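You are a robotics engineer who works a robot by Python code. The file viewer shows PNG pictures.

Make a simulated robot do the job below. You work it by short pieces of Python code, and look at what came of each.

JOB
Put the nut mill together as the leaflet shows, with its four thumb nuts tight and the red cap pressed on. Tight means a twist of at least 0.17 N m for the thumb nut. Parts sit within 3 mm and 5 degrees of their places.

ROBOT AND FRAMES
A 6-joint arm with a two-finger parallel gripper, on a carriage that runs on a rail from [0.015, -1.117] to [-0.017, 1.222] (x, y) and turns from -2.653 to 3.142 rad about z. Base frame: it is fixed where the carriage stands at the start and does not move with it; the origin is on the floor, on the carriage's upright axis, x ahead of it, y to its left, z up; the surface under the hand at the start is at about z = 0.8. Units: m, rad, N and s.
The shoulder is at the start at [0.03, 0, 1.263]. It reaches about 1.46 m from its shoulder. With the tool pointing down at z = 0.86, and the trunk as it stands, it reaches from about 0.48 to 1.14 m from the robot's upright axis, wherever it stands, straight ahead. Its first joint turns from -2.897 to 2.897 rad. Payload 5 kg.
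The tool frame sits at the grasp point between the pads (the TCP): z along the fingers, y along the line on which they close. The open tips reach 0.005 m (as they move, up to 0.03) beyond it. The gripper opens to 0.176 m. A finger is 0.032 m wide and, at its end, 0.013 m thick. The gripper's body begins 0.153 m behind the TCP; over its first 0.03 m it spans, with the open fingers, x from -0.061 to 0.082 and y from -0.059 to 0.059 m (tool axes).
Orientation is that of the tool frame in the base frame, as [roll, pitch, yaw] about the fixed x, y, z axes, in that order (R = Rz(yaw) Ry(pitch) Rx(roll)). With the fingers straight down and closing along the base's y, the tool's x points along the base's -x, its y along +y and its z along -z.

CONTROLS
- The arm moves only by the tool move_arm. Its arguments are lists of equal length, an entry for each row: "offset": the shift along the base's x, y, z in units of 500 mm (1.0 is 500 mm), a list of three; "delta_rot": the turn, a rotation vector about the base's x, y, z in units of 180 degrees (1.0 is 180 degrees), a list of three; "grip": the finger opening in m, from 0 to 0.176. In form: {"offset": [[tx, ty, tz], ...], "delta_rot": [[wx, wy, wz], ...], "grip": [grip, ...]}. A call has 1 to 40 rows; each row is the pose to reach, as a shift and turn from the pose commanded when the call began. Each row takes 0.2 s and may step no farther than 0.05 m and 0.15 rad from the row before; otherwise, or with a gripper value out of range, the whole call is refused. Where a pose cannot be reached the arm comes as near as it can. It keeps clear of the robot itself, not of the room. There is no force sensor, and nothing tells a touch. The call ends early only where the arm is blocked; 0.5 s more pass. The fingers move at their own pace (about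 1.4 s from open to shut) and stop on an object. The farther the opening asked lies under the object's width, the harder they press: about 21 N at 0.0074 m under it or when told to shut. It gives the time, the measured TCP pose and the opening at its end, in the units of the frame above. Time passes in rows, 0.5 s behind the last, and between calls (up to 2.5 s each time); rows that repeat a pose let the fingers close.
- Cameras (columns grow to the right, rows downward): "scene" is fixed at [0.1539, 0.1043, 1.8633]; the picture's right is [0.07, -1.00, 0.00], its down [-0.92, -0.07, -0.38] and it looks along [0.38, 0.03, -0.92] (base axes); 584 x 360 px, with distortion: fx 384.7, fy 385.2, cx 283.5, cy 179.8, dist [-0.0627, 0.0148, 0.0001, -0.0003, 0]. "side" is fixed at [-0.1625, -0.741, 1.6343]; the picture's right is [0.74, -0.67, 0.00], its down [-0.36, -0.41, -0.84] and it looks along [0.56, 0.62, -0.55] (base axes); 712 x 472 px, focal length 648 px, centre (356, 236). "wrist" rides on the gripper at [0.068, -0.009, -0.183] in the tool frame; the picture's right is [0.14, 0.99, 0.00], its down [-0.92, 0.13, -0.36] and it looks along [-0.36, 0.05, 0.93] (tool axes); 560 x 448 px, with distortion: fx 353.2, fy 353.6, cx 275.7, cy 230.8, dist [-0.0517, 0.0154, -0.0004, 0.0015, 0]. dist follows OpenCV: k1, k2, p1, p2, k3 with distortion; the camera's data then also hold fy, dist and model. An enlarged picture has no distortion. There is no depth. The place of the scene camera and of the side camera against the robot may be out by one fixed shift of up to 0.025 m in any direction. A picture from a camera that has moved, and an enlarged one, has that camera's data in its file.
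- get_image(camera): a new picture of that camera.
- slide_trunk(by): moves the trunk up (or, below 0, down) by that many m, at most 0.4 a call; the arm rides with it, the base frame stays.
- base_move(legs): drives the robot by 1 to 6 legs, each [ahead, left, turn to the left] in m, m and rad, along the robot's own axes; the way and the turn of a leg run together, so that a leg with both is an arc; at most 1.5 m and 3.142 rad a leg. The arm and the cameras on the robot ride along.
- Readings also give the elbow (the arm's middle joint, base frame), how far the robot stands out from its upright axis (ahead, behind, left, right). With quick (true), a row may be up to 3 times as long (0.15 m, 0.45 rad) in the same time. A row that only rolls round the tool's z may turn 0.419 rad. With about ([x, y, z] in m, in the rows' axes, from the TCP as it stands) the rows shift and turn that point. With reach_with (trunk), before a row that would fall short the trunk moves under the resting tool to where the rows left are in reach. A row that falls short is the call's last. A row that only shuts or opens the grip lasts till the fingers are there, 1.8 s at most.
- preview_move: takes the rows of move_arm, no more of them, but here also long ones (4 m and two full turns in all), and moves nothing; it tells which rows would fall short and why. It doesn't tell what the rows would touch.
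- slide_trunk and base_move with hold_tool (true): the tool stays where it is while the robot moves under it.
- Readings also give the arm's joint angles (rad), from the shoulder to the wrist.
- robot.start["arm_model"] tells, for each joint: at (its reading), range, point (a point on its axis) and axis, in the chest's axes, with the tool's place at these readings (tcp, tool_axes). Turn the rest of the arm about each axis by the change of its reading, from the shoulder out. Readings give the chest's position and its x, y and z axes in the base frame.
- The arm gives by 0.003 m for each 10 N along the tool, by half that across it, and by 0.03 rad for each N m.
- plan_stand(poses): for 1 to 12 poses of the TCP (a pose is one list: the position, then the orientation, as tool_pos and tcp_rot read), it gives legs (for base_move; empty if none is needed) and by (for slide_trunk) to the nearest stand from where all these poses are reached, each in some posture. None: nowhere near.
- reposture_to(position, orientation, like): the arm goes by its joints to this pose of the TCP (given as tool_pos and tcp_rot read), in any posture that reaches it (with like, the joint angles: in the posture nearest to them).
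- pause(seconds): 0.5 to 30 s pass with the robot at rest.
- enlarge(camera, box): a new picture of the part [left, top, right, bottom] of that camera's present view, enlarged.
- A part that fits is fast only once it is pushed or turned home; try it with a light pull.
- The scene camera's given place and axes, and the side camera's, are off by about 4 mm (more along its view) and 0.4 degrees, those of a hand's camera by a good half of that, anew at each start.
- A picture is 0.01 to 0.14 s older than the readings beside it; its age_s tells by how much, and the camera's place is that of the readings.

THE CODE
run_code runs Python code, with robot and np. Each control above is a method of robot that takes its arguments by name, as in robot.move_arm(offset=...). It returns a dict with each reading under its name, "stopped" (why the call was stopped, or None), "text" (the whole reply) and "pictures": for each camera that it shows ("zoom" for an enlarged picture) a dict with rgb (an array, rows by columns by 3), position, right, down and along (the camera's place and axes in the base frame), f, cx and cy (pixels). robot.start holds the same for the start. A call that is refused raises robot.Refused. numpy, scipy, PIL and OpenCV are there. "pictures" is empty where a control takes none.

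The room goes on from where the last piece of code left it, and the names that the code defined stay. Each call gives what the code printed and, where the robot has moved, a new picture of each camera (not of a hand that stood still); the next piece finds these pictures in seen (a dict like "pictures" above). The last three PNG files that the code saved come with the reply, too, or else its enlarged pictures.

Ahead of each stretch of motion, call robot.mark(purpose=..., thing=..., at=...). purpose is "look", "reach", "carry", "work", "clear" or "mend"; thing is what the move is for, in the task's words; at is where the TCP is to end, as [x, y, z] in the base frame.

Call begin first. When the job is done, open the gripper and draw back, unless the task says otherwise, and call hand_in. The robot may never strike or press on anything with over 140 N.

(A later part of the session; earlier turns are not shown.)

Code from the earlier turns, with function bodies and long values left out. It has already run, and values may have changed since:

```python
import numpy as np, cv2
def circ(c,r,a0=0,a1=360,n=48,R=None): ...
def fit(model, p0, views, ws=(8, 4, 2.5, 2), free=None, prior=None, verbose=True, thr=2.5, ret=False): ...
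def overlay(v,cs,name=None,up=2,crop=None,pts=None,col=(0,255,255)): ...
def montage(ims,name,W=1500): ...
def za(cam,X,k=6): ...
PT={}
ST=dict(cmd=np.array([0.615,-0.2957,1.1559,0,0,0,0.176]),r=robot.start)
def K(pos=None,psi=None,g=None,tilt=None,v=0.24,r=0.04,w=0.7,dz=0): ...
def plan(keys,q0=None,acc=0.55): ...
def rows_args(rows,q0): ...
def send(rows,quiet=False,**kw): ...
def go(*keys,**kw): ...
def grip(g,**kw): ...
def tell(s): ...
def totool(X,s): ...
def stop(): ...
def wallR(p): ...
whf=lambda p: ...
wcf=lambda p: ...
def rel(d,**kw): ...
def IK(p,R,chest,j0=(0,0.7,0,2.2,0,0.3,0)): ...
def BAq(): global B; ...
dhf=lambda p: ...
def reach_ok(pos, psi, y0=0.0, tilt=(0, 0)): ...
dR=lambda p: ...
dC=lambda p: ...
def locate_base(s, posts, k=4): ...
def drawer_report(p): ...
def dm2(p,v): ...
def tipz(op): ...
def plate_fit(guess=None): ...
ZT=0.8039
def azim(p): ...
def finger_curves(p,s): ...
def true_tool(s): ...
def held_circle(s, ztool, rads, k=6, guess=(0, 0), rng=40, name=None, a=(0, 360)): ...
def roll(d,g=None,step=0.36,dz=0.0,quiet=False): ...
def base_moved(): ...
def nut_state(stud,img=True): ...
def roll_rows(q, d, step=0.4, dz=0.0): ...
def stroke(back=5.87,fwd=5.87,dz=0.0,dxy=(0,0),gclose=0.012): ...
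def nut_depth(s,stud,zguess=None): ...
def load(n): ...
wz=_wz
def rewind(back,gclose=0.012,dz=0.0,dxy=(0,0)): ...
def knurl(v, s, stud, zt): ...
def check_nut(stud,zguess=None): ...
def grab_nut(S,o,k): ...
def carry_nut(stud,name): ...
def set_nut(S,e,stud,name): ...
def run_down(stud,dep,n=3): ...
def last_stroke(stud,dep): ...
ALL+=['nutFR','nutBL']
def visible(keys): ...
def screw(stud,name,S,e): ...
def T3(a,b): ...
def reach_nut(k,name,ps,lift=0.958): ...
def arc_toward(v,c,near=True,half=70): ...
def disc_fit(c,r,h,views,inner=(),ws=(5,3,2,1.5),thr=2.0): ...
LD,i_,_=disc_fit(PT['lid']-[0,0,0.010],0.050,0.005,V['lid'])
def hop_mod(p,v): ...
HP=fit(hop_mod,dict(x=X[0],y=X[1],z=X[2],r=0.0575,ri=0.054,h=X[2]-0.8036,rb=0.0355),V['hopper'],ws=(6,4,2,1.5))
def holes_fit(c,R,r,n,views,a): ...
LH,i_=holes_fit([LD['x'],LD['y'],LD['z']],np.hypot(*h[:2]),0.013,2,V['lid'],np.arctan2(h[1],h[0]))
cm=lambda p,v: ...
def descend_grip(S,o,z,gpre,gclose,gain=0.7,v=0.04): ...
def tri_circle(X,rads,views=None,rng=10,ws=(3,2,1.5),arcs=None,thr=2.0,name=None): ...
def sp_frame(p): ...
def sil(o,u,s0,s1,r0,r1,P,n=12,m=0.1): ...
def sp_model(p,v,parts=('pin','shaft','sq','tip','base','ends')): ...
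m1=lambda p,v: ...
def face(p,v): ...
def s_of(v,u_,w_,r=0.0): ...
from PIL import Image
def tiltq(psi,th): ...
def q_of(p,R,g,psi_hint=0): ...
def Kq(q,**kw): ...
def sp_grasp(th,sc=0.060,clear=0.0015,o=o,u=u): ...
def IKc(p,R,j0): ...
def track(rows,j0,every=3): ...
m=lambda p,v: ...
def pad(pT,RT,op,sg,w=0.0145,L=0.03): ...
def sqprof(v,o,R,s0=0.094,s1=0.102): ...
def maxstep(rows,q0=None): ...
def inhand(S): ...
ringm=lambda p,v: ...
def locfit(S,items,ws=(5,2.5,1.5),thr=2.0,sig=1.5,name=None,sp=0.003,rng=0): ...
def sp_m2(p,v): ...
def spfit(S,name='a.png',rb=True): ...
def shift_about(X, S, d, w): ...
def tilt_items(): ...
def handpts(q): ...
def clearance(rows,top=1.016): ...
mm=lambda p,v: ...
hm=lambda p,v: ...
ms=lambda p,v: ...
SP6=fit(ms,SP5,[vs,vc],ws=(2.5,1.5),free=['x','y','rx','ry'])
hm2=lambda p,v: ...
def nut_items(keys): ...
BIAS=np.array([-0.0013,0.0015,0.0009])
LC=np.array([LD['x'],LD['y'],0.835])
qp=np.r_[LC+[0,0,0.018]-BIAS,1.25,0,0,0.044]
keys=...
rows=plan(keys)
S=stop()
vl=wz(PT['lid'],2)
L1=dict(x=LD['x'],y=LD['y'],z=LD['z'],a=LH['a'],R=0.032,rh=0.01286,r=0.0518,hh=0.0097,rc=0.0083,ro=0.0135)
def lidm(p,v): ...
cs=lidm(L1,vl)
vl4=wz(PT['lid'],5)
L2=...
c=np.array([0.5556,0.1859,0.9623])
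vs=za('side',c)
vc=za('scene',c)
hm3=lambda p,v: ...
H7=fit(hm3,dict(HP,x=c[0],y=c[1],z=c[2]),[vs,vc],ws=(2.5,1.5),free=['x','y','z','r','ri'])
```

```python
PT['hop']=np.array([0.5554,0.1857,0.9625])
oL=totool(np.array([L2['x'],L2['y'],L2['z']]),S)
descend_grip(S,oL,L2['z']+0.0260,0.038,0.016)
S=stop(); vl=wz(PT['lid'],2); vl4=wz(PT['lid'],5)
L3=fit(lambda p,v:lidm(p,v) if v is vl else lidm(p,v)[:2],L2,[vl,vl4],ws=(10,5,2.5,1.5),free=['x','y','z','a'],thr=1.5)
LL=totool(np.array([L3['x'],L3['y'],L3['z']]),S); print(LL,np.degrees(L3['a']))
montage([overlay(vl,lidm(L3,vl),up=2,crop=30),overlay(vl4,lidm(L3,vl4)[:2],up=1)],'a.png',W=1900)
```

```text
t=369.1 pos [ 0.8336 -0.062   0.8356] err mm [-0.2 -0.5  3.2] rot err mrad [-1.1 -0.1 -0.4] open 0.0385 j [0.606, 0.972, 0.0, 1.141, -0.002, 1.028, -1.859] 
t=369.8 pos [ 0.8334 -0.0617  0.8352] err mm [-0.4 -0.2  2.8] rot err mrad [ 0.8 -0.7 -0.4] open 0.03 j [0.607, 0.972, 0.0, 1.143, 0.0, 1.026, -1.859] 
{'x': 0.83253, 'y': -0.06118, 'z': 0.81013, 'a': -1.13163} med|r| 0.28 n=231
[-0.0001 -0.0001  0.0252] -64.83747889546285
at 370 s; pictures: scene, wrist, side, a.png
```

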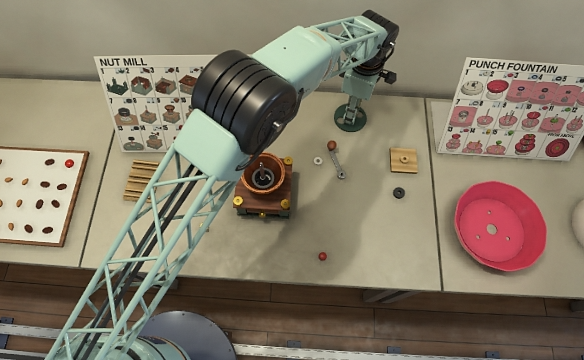

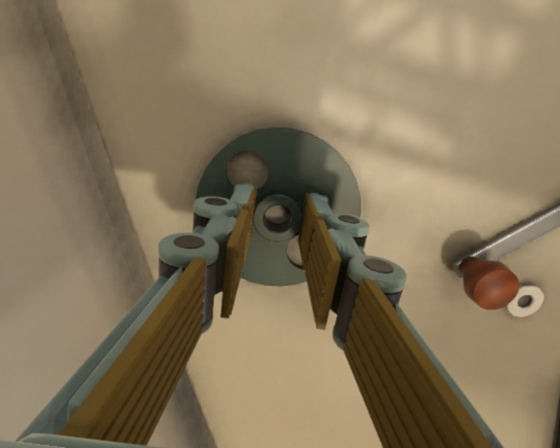

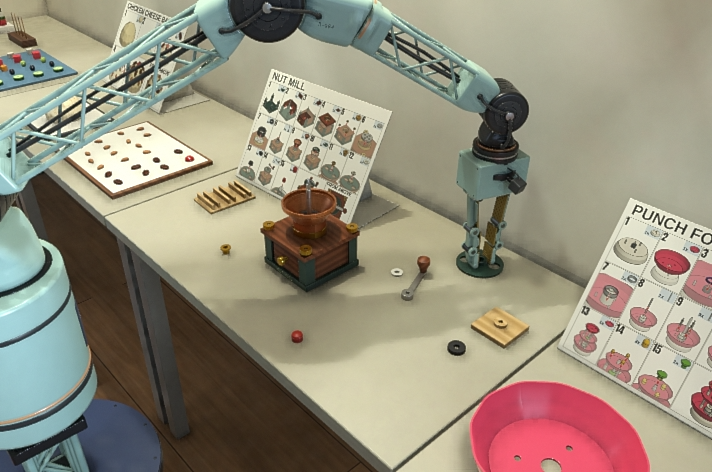

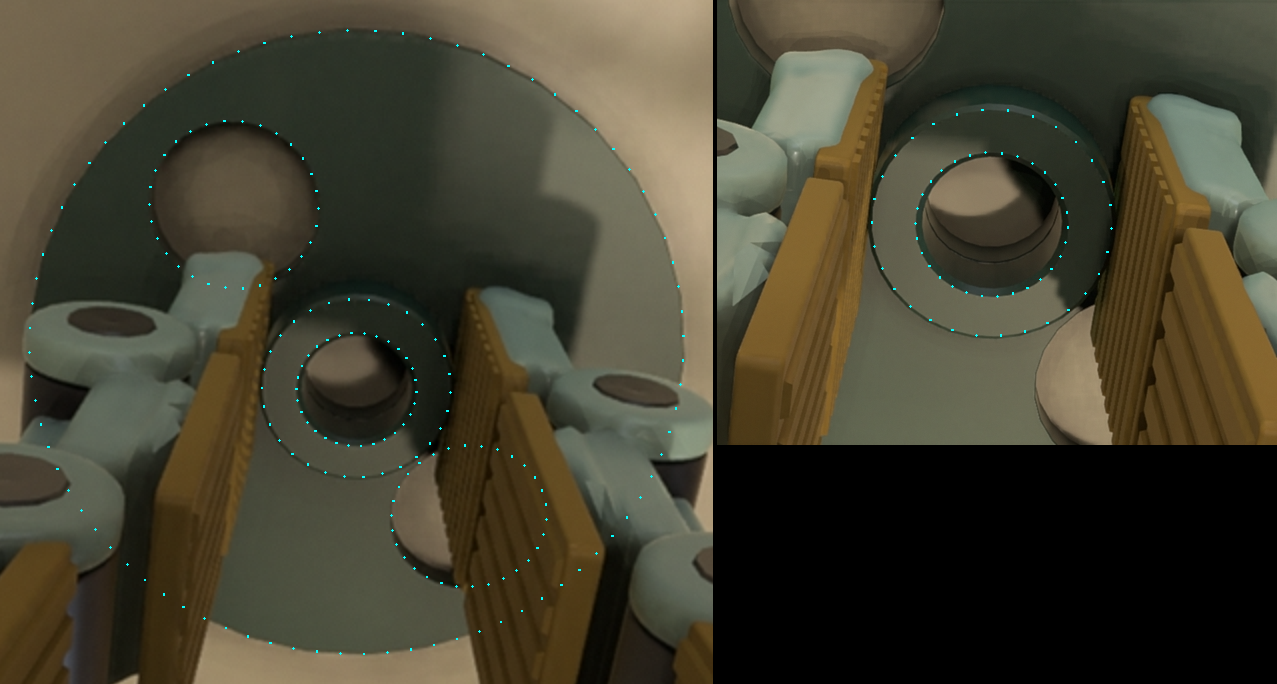

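```python
psl=ST['cmd'][3]+(0.0102-np.pi/2-L3['a']); print(psl)
la=L3['a']-ST['cmd'][3]
tq=np.array([0.5557,0.186,0.9625+0.0035+0.0307])-BIAS
keys=[K(dz=0.03,v=0.1,r=0.02),K(np.array([0.70,0.058,1.068]),1.0,r=0.08),K(np.r_[tq[:2],1.068],psl,r=0.012),K(tq,v=0.07)]
rows=plan(keys); print(len(rows),maxstep(rows))
for q in rows: 
    d=np.hypot(q[0]-0.556,q[1]-0.186)
    if d<0.13: print(round(d*1000,1),round(q[2]-0.031,4),end=' | ')
robot.mark(purpose='carry',thing='lid',at=[float(tq[0]),float(tq[1]),float(tq[2]-0.010)])
send(rows); S=stop(); S['loaded']=True; print(visible(ALL))
items=nut_items([k for k in visible(ALL) if k!='lid']); locfit(S,items,rng=25,sp=0.0015,name='b.png')
pT,RT=true_tool(S); c=pT+RT@LL; L4=dict(L3,x=c[0],y=c[1],z=c[2],a=la+ST['cmd'][3]); vl=wz(c,2); vs=za('side',c)
L4=fit(lambda p,v:lidm(p,v)[2:],L4,[vl],ws=(3,2,1.5),free=['x','y','a'],thr=1.5); print(c, np.degrees(L4['a']))
montage([overlay(vl,lidm(L4,vl)+[circ(PT['hop'],0.0564,n=90)],up=2,crop=30),overlay(vs,lidm(L4,vs)[4:]+[circ(PT['hop'],0.0564,n=90)],up=2,crop=60)],'a.png',W=1900)
```

```text
0.8210311586232664
18 (np.float64(0.04661987221229579), 0.04725602564478543)
121.4 1.0368 | 74.7 1.037 | 29.1 1.037 | 2.4 1.0298 | 1.8 1.0153 | 1.8 1.0017 | 1.8 0.9881 | 1.8 0.9746 | 1.8 0.9648 | t=373.9 pos [0.5562 0.1863 0.9978] err mm [-0.8  1.8  2. ] rot err mrad [1.8 1.9 0.6] open 0.03 j [0.538, 0.349, 0.0, 2.028, 0.002, 0.766, -1.363] 
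['bush', 'washer', 'nutFR', 'nutBR', 'nutFL']
[-0.4 -0.4 -0.2  0.3  0.2  0.1 -0.1  0.1  0.2  0.  -0.5  0.3  0.3 -0.   0.5  0.5]
locfit med px 0.33 [30, 30, 30, 30, 30]
stop 85 true TCP [0.5553 0.1856 0.9972] minus cmd [-1.75  1.14  1.41] rot [1.1 1.3 0.1]
{'x': 0.55542, 'y': 0.18562, 'a': -1.55735} med|r| 0.35 n=108
[0.5554 0.1857 0.972 ] -89.22954892983861
at 374 s; pictures: scene, wrist, side, b.png, a.png
```

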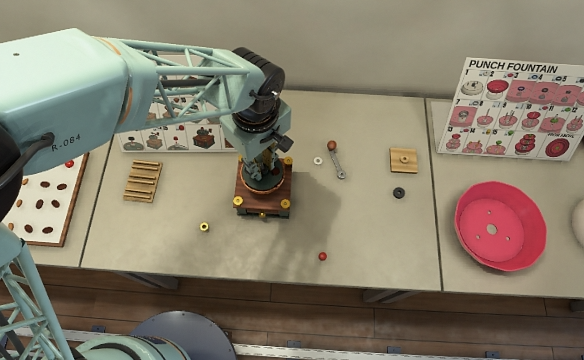

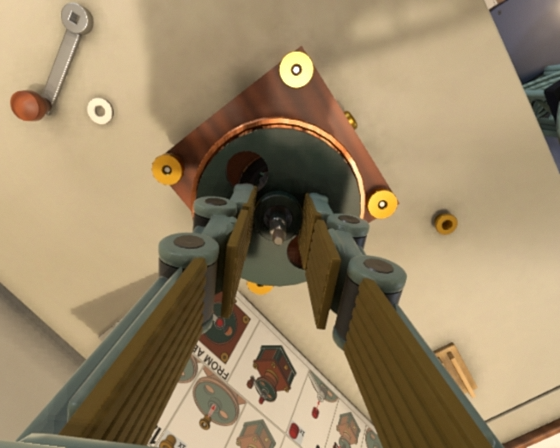

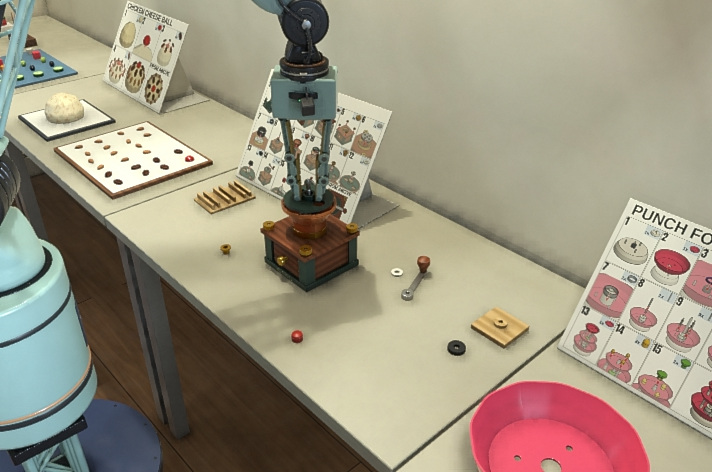

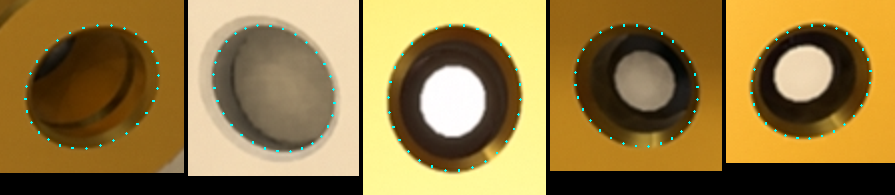

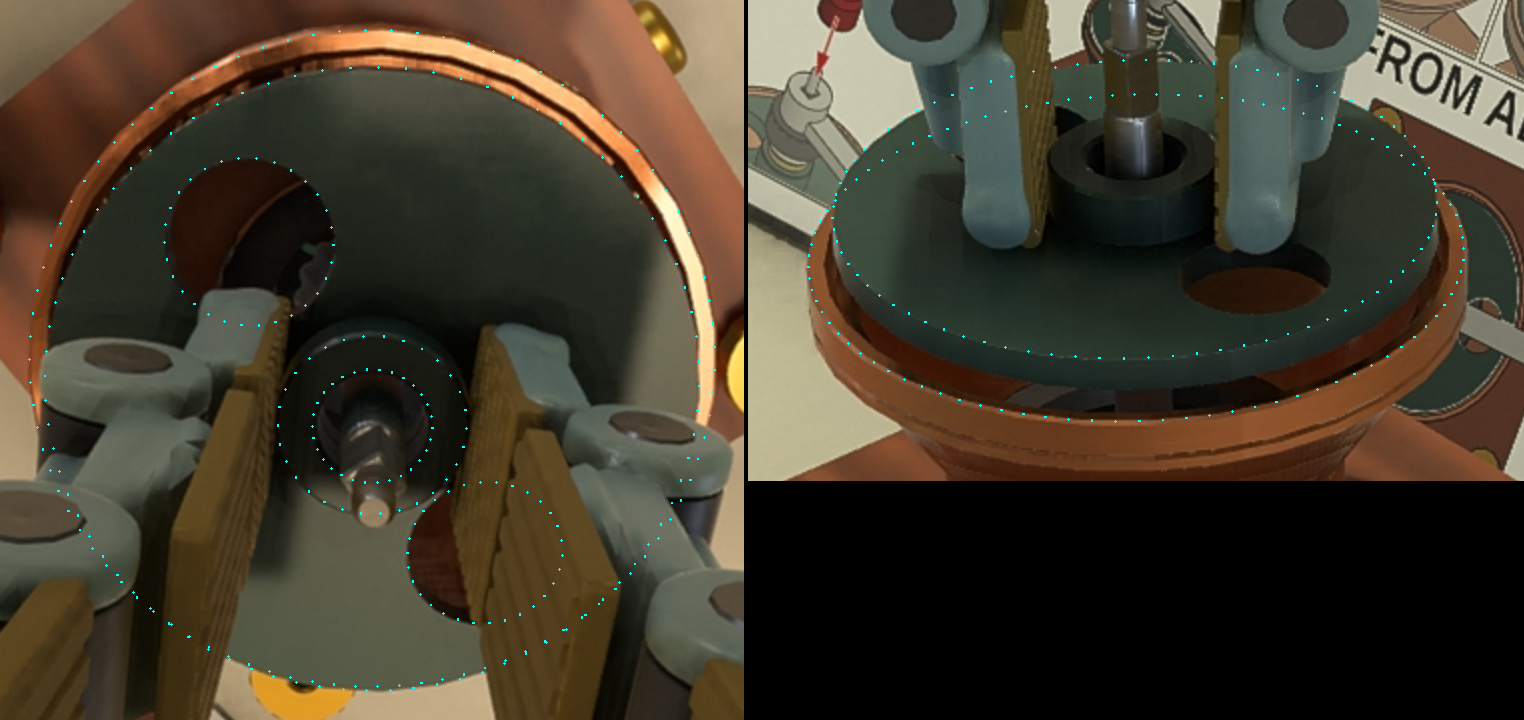

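```python
go(rel([0.0001,0.0002,-0.0104],v=0.025))
S=stop(); S['loaded']=True
items=nut_items([k for k in visible(ALL) if k!='lid']); locfit(S,items,rng=25,sp=0.0015)
pT,RT=true_tool(S); c=pT+RT@LL; L4=dict(L3,x=c[0],y=c[1],z=c[2],a=la+ST['cmd'][3]); vl=wz(c,2); vs=za('side',c)
L4=fit(lambda p,v:lidm(p,v)[2:4],L4,[vl],ws=(3,2,1.5),free=['x','y'],thr=1.5); print(c, np.degrees(L4['a']))
montage([overlay(vl,lidm(L4,vl)+[circ(PT['hop'],0.0564,n=90)],up=2,crop=30),overlay(vs,lidm(L4,vs)[4:]+[circ(PT['hop'],0.0564,n=90)],up=3,crop=60)],'a.png',W=1900)
```

```text
t=374.9 pos [0.557  0.1851 0.9875] err mm [-0.1  0.4  2.1] rot err mrad [1.8 1.9 0.6] open 0.03 j [0.538, 0.361, 0.0, 2.039, 0.002, 0.745, -1.363] 
[-0.7 -0.2 -0.1  0.1  0.3 -0.1 -0.1 -0.1  0.3  0.3 -0.1  0.  -0.  -0.1  0.7 -0.1]
locfit med px 0.34 [30, 30, 30, 30, 30]
stop 86 true TCP [0.5555 0.1855 0.9872] minus cmd [-1.56  0.84  1.76] rot [ 0.   0.8 -0. ]
{'x': 0.55581, 'y': 0.1857} med|r| 0.31 n=47
[0.5557 0.1856 0.9619] -89.41558304896657
at 375 s; pictures: scene, wrist, side, a.png
```

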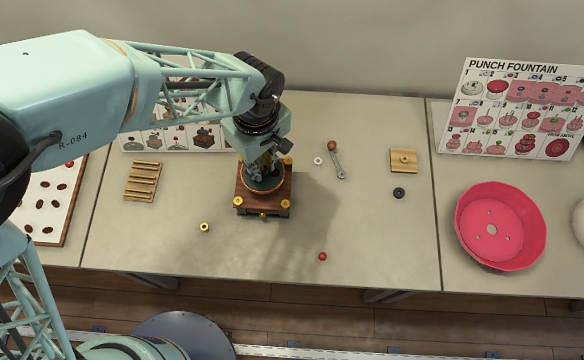

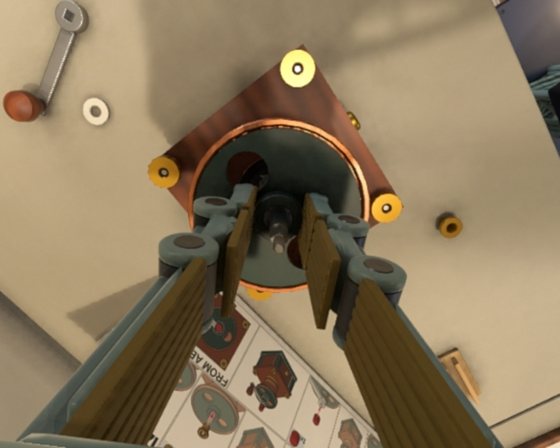

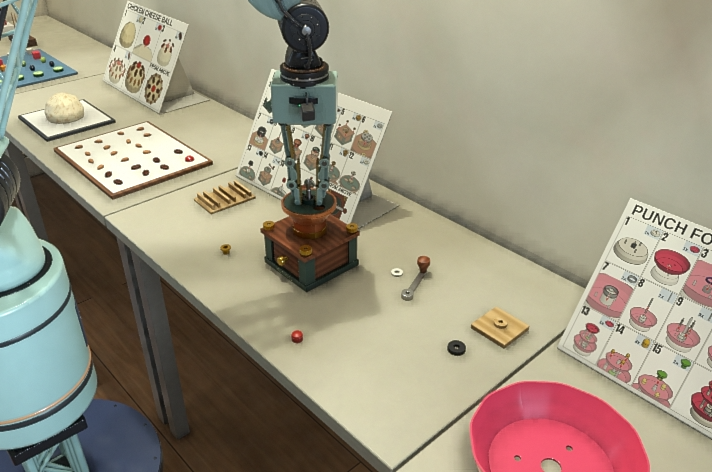

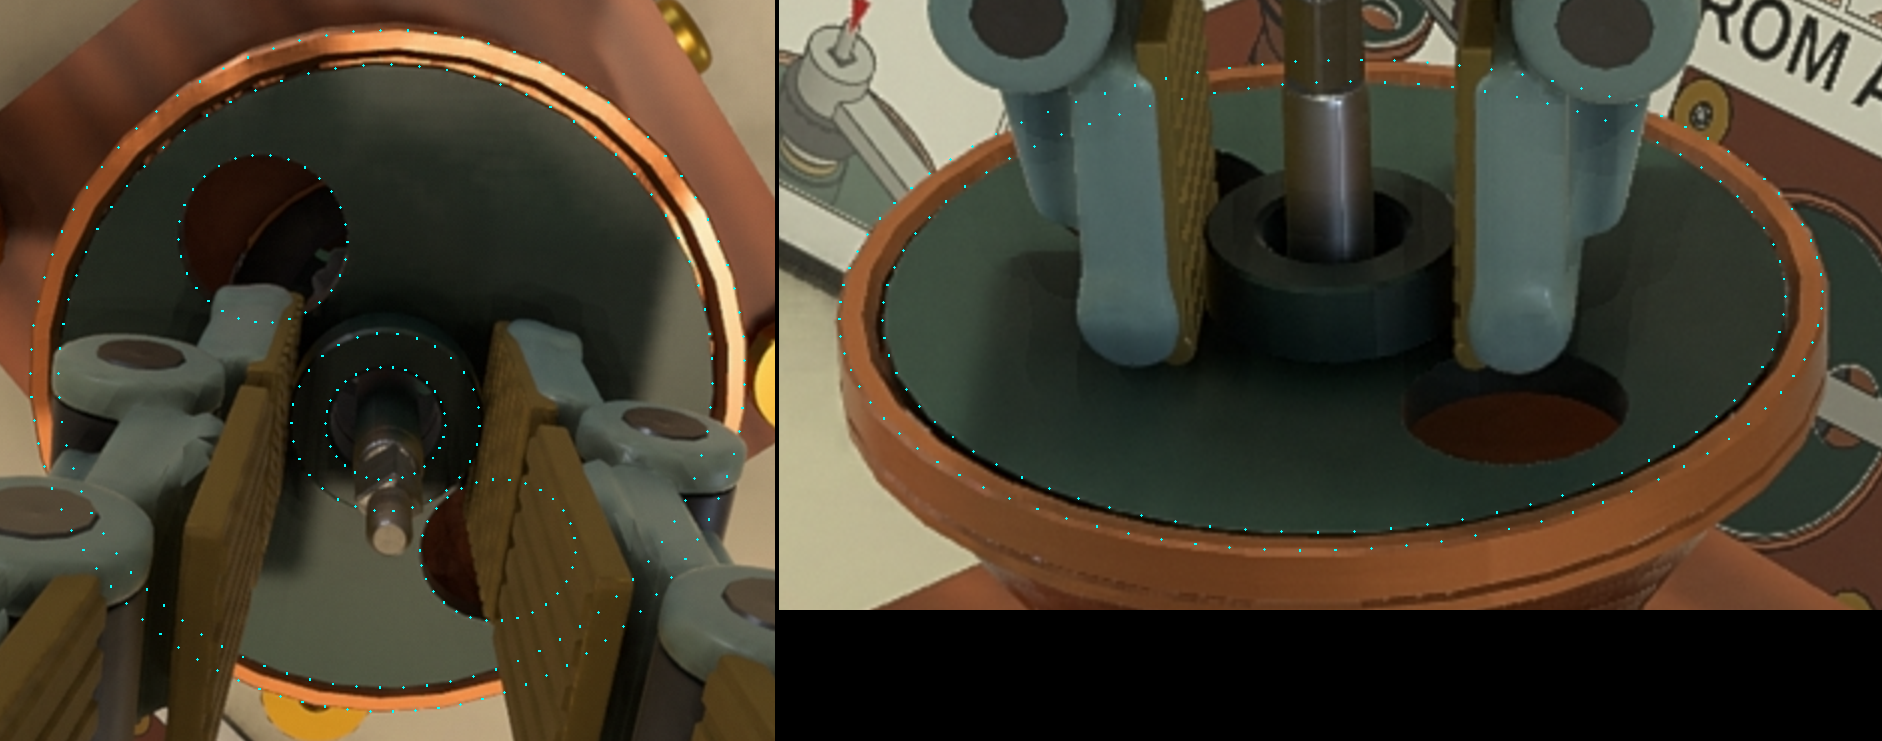

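```python
robot.mark(purpose='clear',thing='lid',at=[float(x) for x in ST['cmd'][:3]])
grip(0.044)
S=stop(); S['loaded']=True
items=nut_items([k for k in visible(ALL) if k!='lid']); locfit(S,items,rng=25,sp=0.0015)
c=np.array([0.5557,0.1857,0.9619]); vl=wz(c,2); vs=za('side',c)
L5=fit(lambda p,v:lidm(p,v)[2:4] if v.cam=='wrist' else lidm(p,v)[:2]+lidm(p,v)[2:3]+lidm(p,v)[4:],L4,[vl,vs],ws=(3,2,1.5),free=['x','y','z','a'],thr=1.5)
b=PT['bush']; vb=[wz(b-[0,0,0.006],6),za('side',b),za('scene',b)]
def cropat(v,X,w=90,up=4):
    u_,w_=v.proj(X); return Image.fromarray(v.img).crop((int(u_-w),int(w_-w),int(u_+w),int(w_+w))).resize((2*w*up,2*w*up),Image.BICUBIC)
montage([cropat(vb[0],b-[0,0,0.006],120,3),cropat(vb[1],b-[0,0,0.006],50,7),cropat(vb[2],b-[0,0,0.006],45,6)],'a.png',W=2100)
overlay(vs,lidm(L5,vs),'b.png',up=2,crop=100)
```

```text
t=375.6 pos [0.5571 0.1851 0.9875] err mm [0.  0.4 2.1] rot err mrad [0.4 0.4 0.6] open 0.0443 j [0.538, 0.36, 0.0, 2.039, 0.0, 0.744, -1.361] 
[-0.5 -0.2 -0.3 -0.   0.4 -0.2  0.1  0.2 -0.   0.2 -0.1  0.  -0.  -0.2  0.7  0. ]
locfit med px 0.36 [30, 30, 30, 30, 30]
stop 87 true TCP [0.5556 0.1855 0.9872] minus cmd [-1.5   0.75  1.81] rot [-0.6 -0.3  0.3]
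{'x': 0.55592, 'y': 0.18573, 'z': 0.96106, 'a': -1.55924} med|r| 0.51 n=210
at 376 s; pictures: scene, wrist, side, a.png, b.png
```

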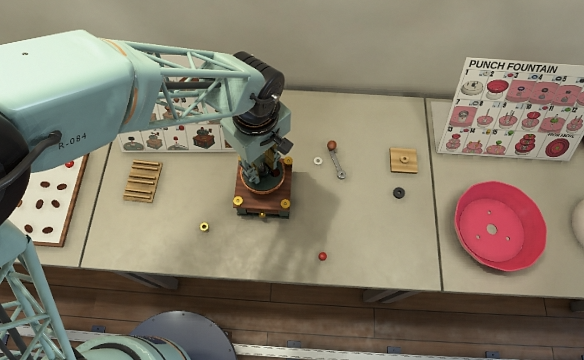

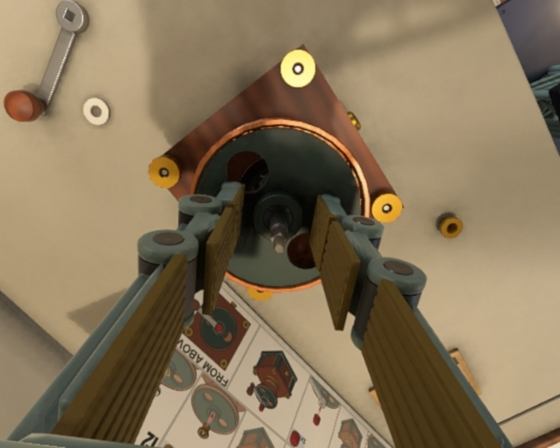

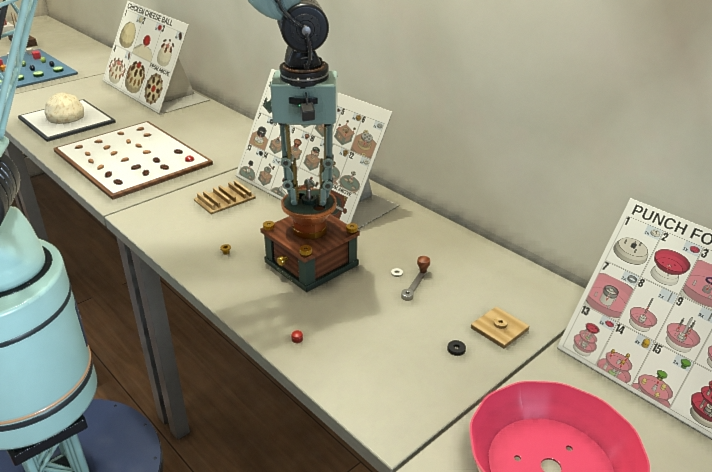

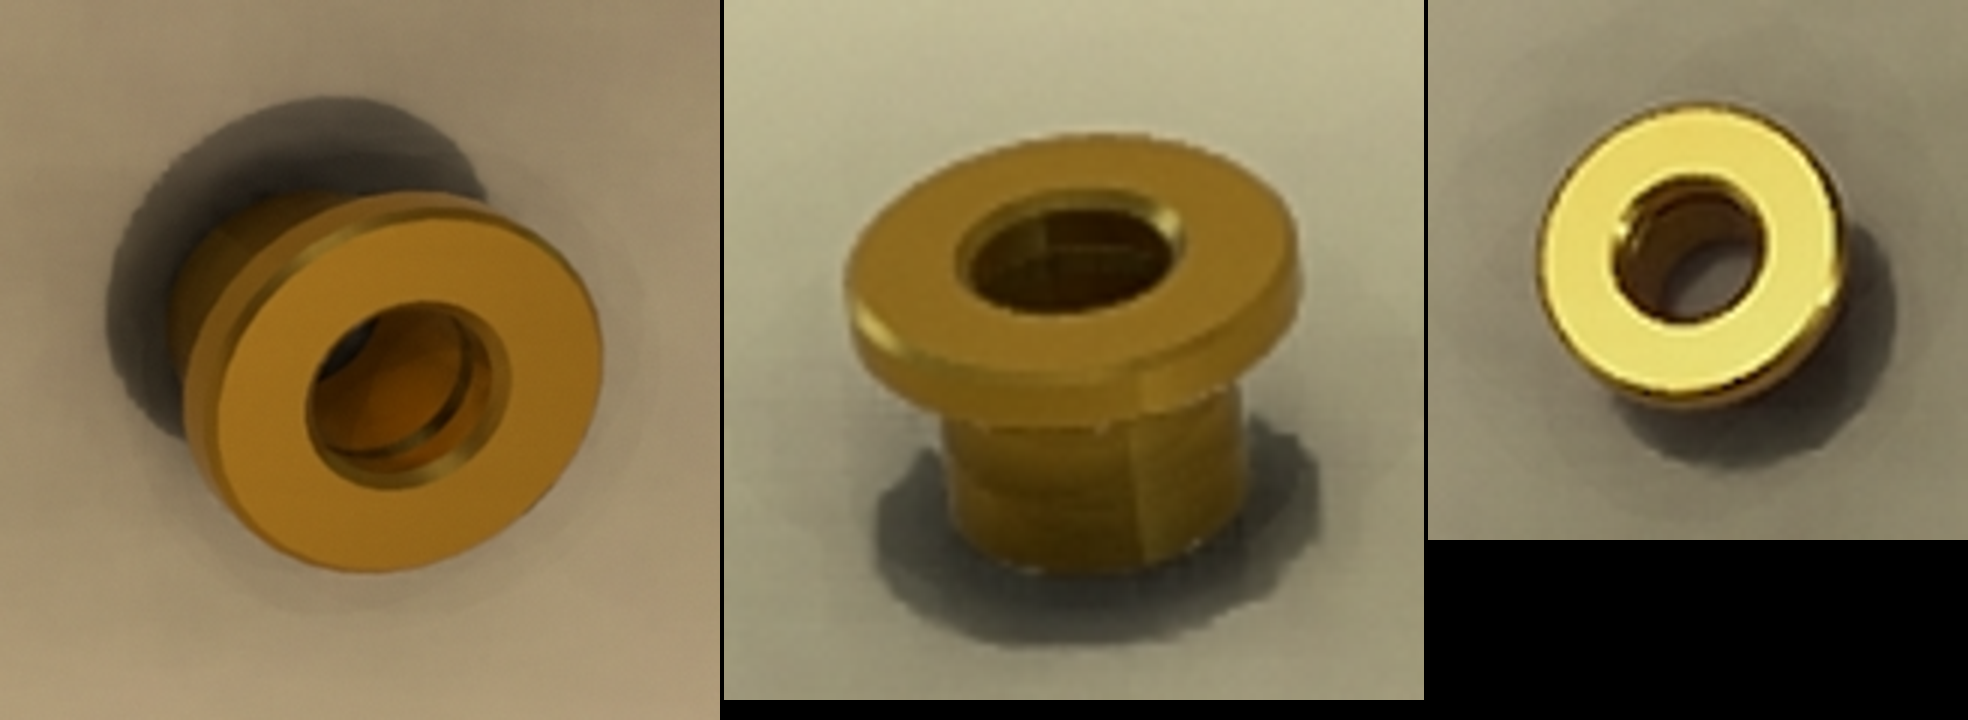

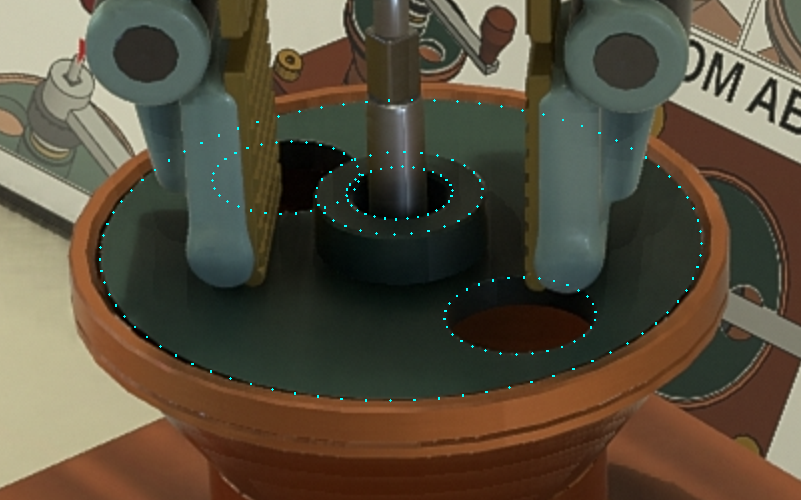

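```python
pT,RT=true_tool(S); op=ST['r']['opening']; print(tipz(op))
vs=za('side',pT+RT@[0,0,0.02])
im=overlay(vs,pad(pT,RT,op,1,w=0.0155)+pad(pT,RT,op,-1,w=0.0155),up=6,crop=150); im.save('a.png')
bm=lambda p,v:[circ([p['x'],p['y'],p['z']],p['rc'],n=30),circ([p['x'],p['y'],p['z']],p['ro'],n=40)]
B1=fit(bm,dict(x=b[0],y=b[1],z=b[2],rc=0.0062,ro=0.0114),vb,ws=(3,2,1.5),thr=1.5)
montage([overlay(v,bm(B1,v)+[circ([B1['x'],B1['y'],B1['z']-0.003],0.012),circ([B1['x'],B1['y'],ZT],0.0077)],up=4,crop=30) for v in vb],'b.png')
```

```text
0.023650197851672446
{'x': 0.43902, 'y': 0.34521, 'z': 0.81984, 'rc': 0.00609, 'ro': 0.01139} med|r| 0.19 n=203
at 376 s; pictures: a.png, b.png
```

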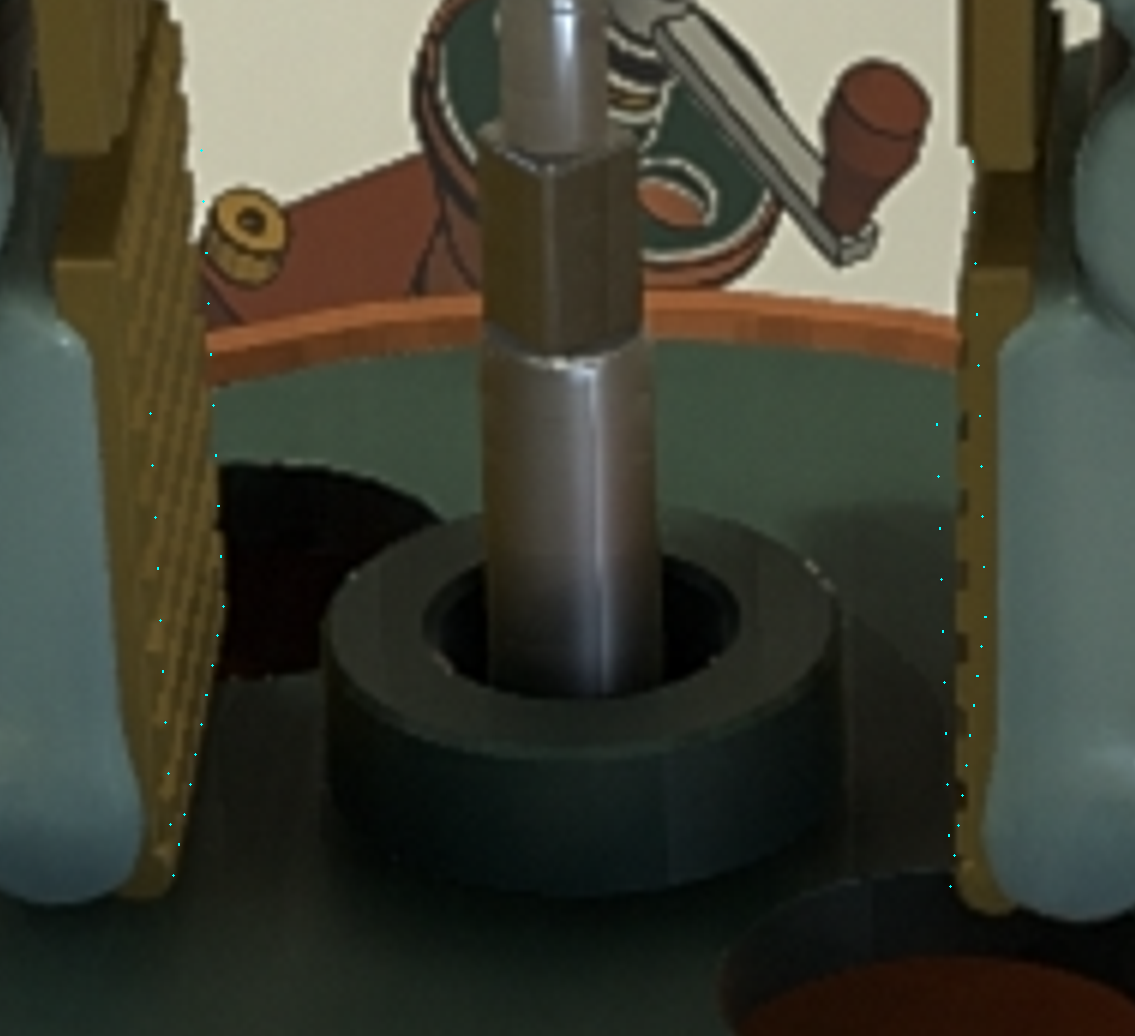

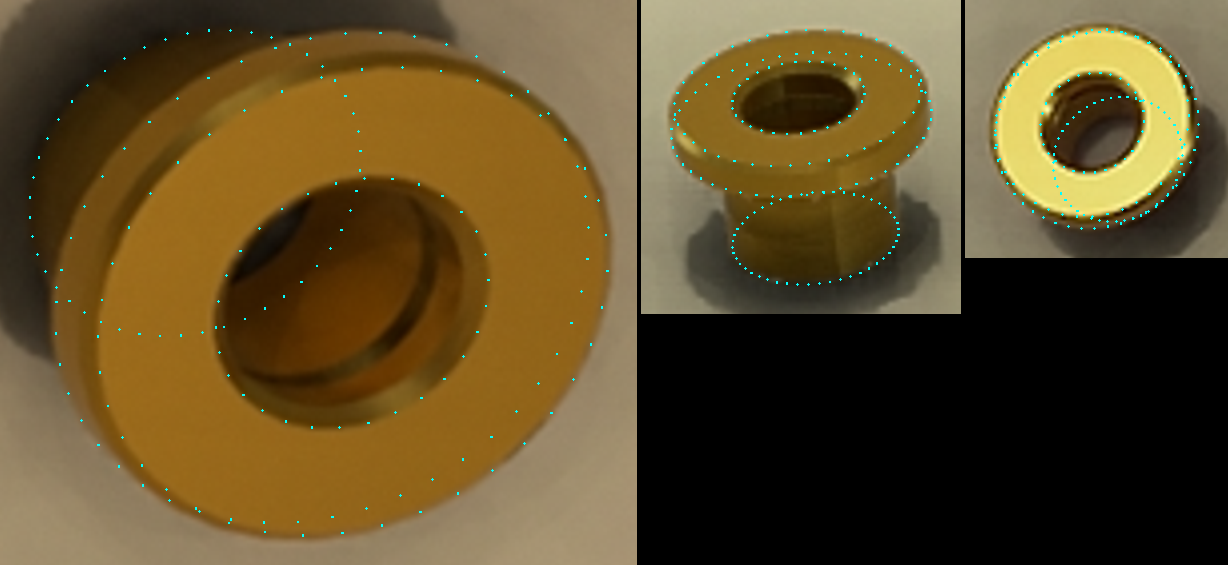

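```python
PT['bush']=np.array([B1['x'],B1['y'],B1['z']]); PT['hub']=np.array([0.5559,0.1857,0.9715]); ALL.remove('lid')
BIAS=np.array([-0.0015,0.0011,0.0015])
bz=PT['bush']+[0,0,0.0196]; qp=np.r_[bz+[0,0,0.016]-BIAS,ST['cmd'][3],0,0,0.040]
keys=[K(dz=0.075,v=0.2,r=0.025),K(np.array([0.50,0.262,1.062]),r=0.05),Kq(qp,dz=0.10,r=0.07),Kq(qp,v=0.15)]
rows=plan(keys); print(len(rows),maxstep(rows),[clearance([q])['spindle'] for q in rows])
def hopclear(rows):
    out=9
    for q in rows:
        P=handpts(q); out=min(out,np.hypot(np.clip(np.hypot(P[:,0]-0.556,P[:,1]-0.186)-0.057,0,9),np.clip(P[:,2]-0.963,0,9)).min())
    return round(out*1000)
print(hopclear(rows[2:])); r=robot.preview_move(**rows_args(rows,ST['cmd'])); print(r['text'])
assert 'every row is in reach' in r['text'] and min(clearance([q])['spindle'] for q in rows[2:])>15
robot.mark(purpose='reach',thing='bush',at=[float(x) for x in bz])
send(rows); S=stop(); tell(S); print(visible(ALL))
vb=wz(PT['bush'],6)
locfit(S,nut_items([k for k in visible(ALL) if k!='bush'])+[(vb,bm(B1,vb))],rng=30,sp=0.001,name='a.png')
print(totool(PT['bush'],S))
```

```text
11 (np.float64(0.046553021483388524), 0.0) [20, 20, 22, 31, 61, 84, 114, 134, 139, 135, 135]
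52
every row is in reach
t=378.3 pos [0.4383 0.3432 0.8528] err mm [-2.2 -0.9 -1.1] rot err mrad [-0.4  2.5 -0.4] open 0.041 j [0.367, 0.382, 0.0, 2.505, -0.007, 0.258, -1.182] 
stop 88 true TCP [0.4376 0.3437 0.8527] minus cmd [-2.91 -0.43 -1.26] rot [-1.   3.2 -2.2]
['nutFL']
[-0.1  0.1  0.1 -0.2  0.1  0.3 -0.3 -0.1 -0.1  0.2]
locfit med px 0.53 [27, 70]
stop 88 true TCP [0.4376 0.3438 0.8529] minus cmd [-2.96 -0.34 -1.01] rot [-1.7  3.8 -2. ]
[-0.0022 -0.0001  0.0331]
at 378 s; pictures: scene, wrist, side, a.png
```

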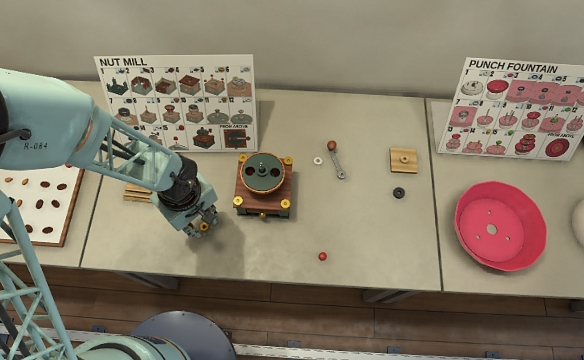

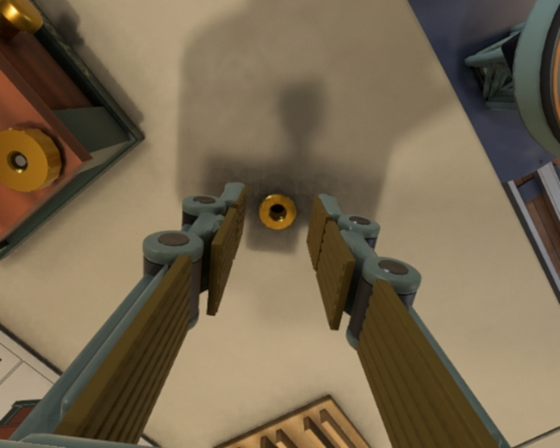

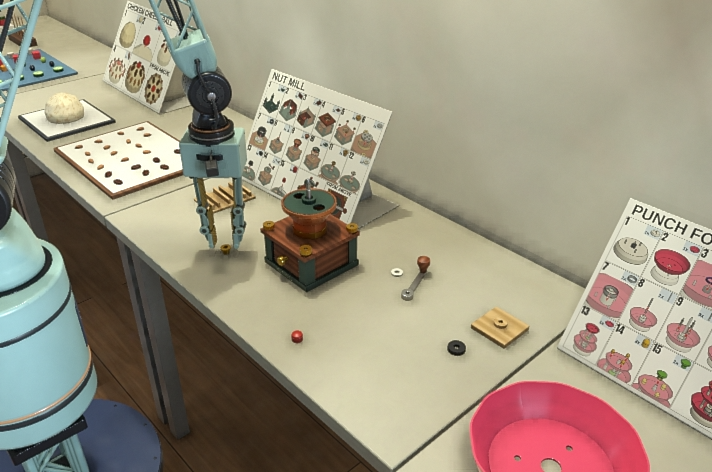

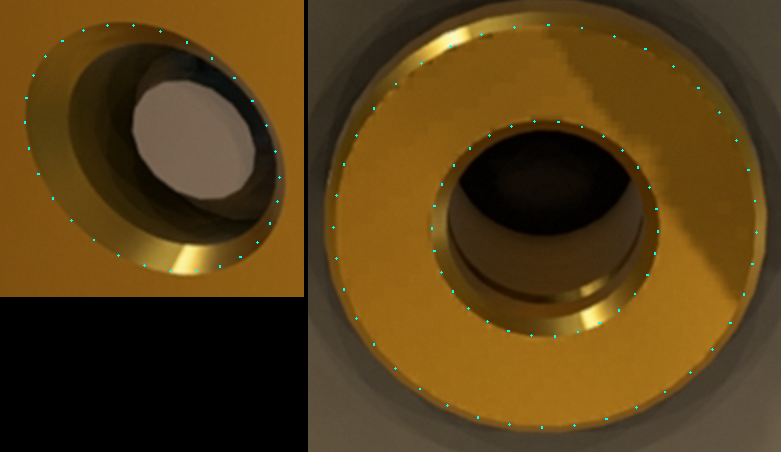

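```python
c=np.array([0.556,0.186,0.99]); vs=za('side',c); vc=za('scene',c)
ms2=lambda p,v: sil(sp_frame(p)[0],sp_frame(p)[1][:,2],0.074,0.089,0.005,0.005,v.pose()[0],16,0.01)+sil(sp_frame(p)[0],sp_frame(p)[1][:,2],0.1045,0.1115,0.003,0.003,v.pose()[0],8)
SP7=fit(ms2,SP6,[vs,vc],ws=(2.5,1.5),free=['x','y']); o7,R7=sp_frame(SP7); print(o7+R7[:,2]*0.1138)
L6=fit(lambda p,v:lidm(p,v),L5,[vs,vc],ws=(2.5,1.5),free=['x','y','z','a'],thr=1.5); print(np.degrees(L6['a']))
montage([overlay(v,ms2(SP7,v)+lidm(L6,v),up=3,crop=30) for v in (vs,vc)],'b.png',W=1800)
pT,RT=true_tool(S); oL=totool(PT['bush'],S); cc=RT@[oL[0]*0.7,oL[1]*0.7,0]
go(rel([cc[0],cc[1],0.0196-oL[2]],g=0.032,v=0.04))
S=stop(); vb=wz(PT['bush'],6)
locfit(S,nut_items([k for k in visible(ALL) if k!='bush'])+[(vb,bm(B1,vb))],rng=30,sp=0.001)
print(totool(PT['bush'],S)); pT,RT=true_tool(S); vs=za('side',PT['bush']); op=ST['r']['opening']
overlay(vs,pad(pT,RT,op,1,w=0.0155,L=0.01)+pad(pT,RT,op,-1,w=0.0155,L=0.01)+bm(B1,vs),'a.png',up=6,crop=150)
```

```text
{'x': 0.55609, 'y': 0.1865} med|r| 0.16 n=92
[0.5561 0.1864 1.0132]
{'x': 0.556, 'y': 0.18566, 'z': 0.96137, 'a': -1.56097} med|r| 0.27 n=376
-89.43680861150573
t=379.1 pos [0.4403 0.3455 0.8402] err mm [-1.3  0.3 -0.3] rot err mrad [-2.5  0.2 -1.4] open 0.0316 j [0.36, 0.408, 0.0, 2.51, -0.009, 0.225, -1.173] 
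[-0.   0.1 -0.2  0.3  0.   0.1  0.1  0. ]
locfit med px 0.86 [63]
stop 89 true TCP [0.4395 0.3462 0.839 ] minus cmd [-2.13  1.05 -1.47] rot [-2.6  1.5 -3. ]
[ 0.001  -0.0003  0.0192]
at 379 s; pictures: scene, wrist, side, b.png, a.png
```

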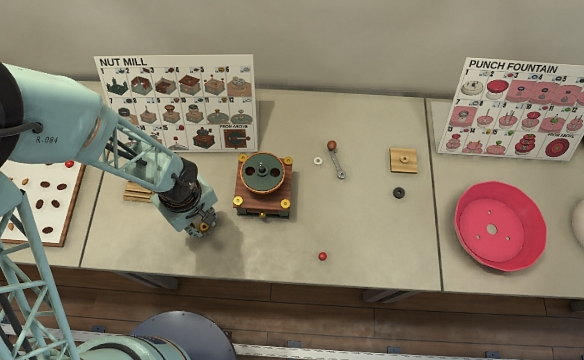

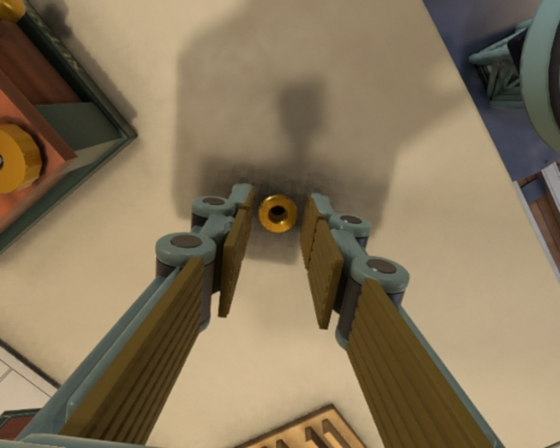

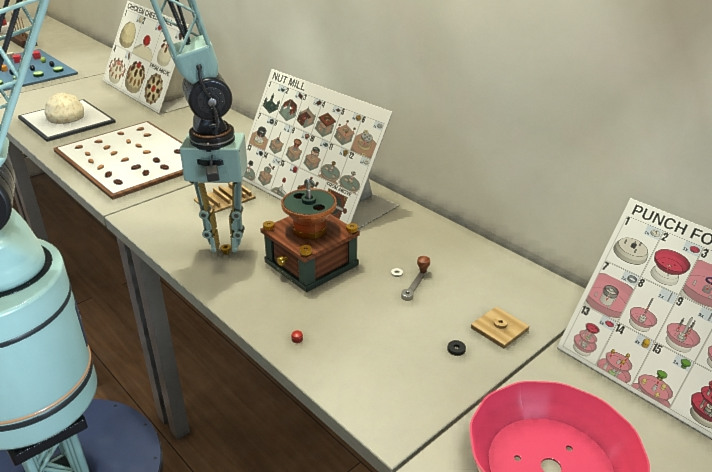

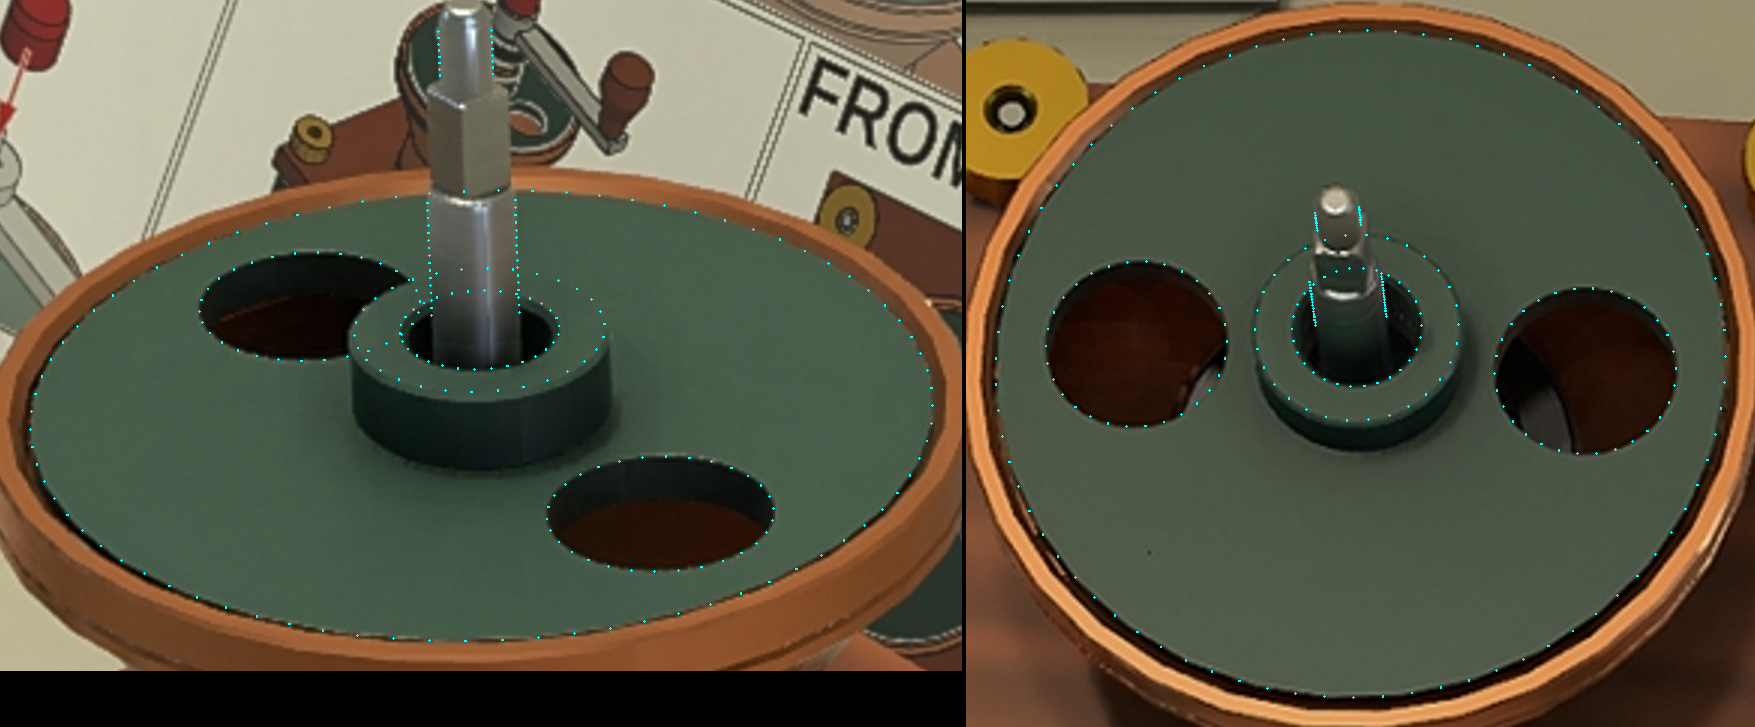

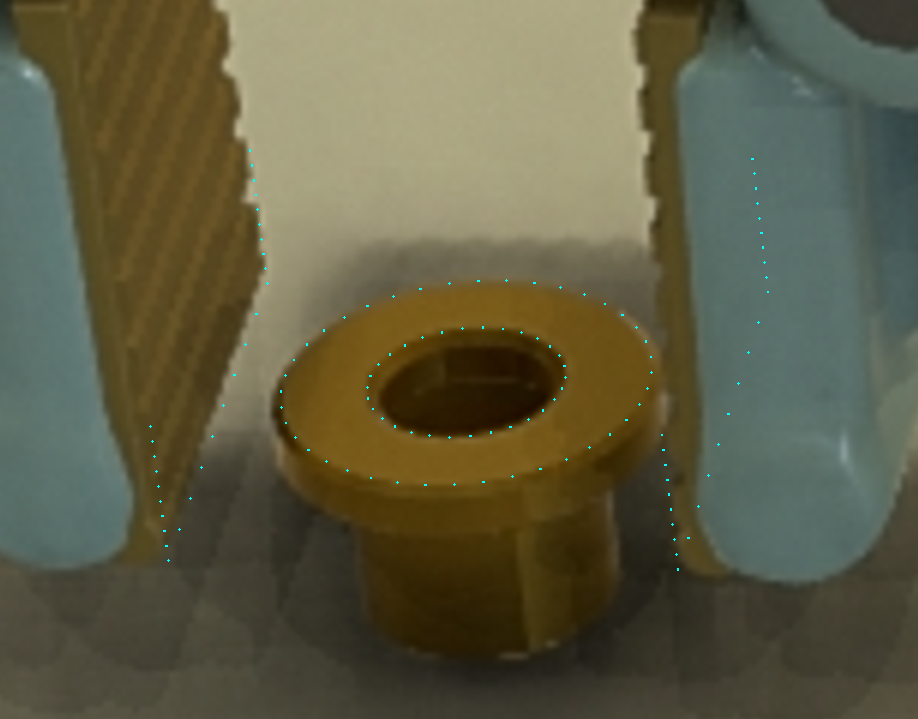

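```python
q1=ST['cmd'].copy(); q1[2]-=0.001; q1[6]=0.028; q2=q1.copy(); q2[6]=0.012
send(np.array([q1,q2]))
S=stop(); tell(S); vb=wz(PT['bush'],6); vs=za('side',PT['bush'])
B2=dict(B1); B2=fit(bm,B2,[vs,za('scene',PT['bush'])],ws=(3,1.5),free=['x','y'],thr=1.5)
locfit(S,[(vb,bm(B2,vb))],rng=30,sp=0.001)
print(totool(np.array([B2['x'],B2['y'],B2['z']]),S)); pT,RT=true_tool(S); op=ST['r']['opening']
montage([overlay(vs,pad(pT,RT,op,1,w=0.0155,L=0.01)+pad(pT,RT,op,-1,w=0.0155,L=0.01)+bm(B2,vs),up=6,crop=150),overlay(vb,bm(B2,vb),up=2,crop=100)],'a.png',W=1900)
```

```text
t=379.8 pos [0.44   0.3455 0.8402] err mm [-1.6  0.3  0.7] rot err mrad [-2.5  0.2 -1.4] open 0.0236 j [0.36, 0.408, 0.0, 2.512, -0.01, 0.223, -1.171] 
stop 90 true TCP [0.4385 0.3457 0.8409] minus cmd [-3.16  0.52  1.43] rot [-2.7  0.9 -2.5]
{'x': 0.43879, 'y': 0.34581} med|r| 0.25 n=127
[-0.   0.2 -0.2  0.9  0.   0.2  0.1  0. ]
locfit med px 0.68 [69]
stop 90 true TCP [0.4394 0.3467 0.8394] minus cmd [-2.21  1.54 -0.1 ] rot [-2.7  1.2 -2.9]
[ 0.001  -0.0001  0.0195]
at 380 s; pictures: scene, wrist, side, a.png
```

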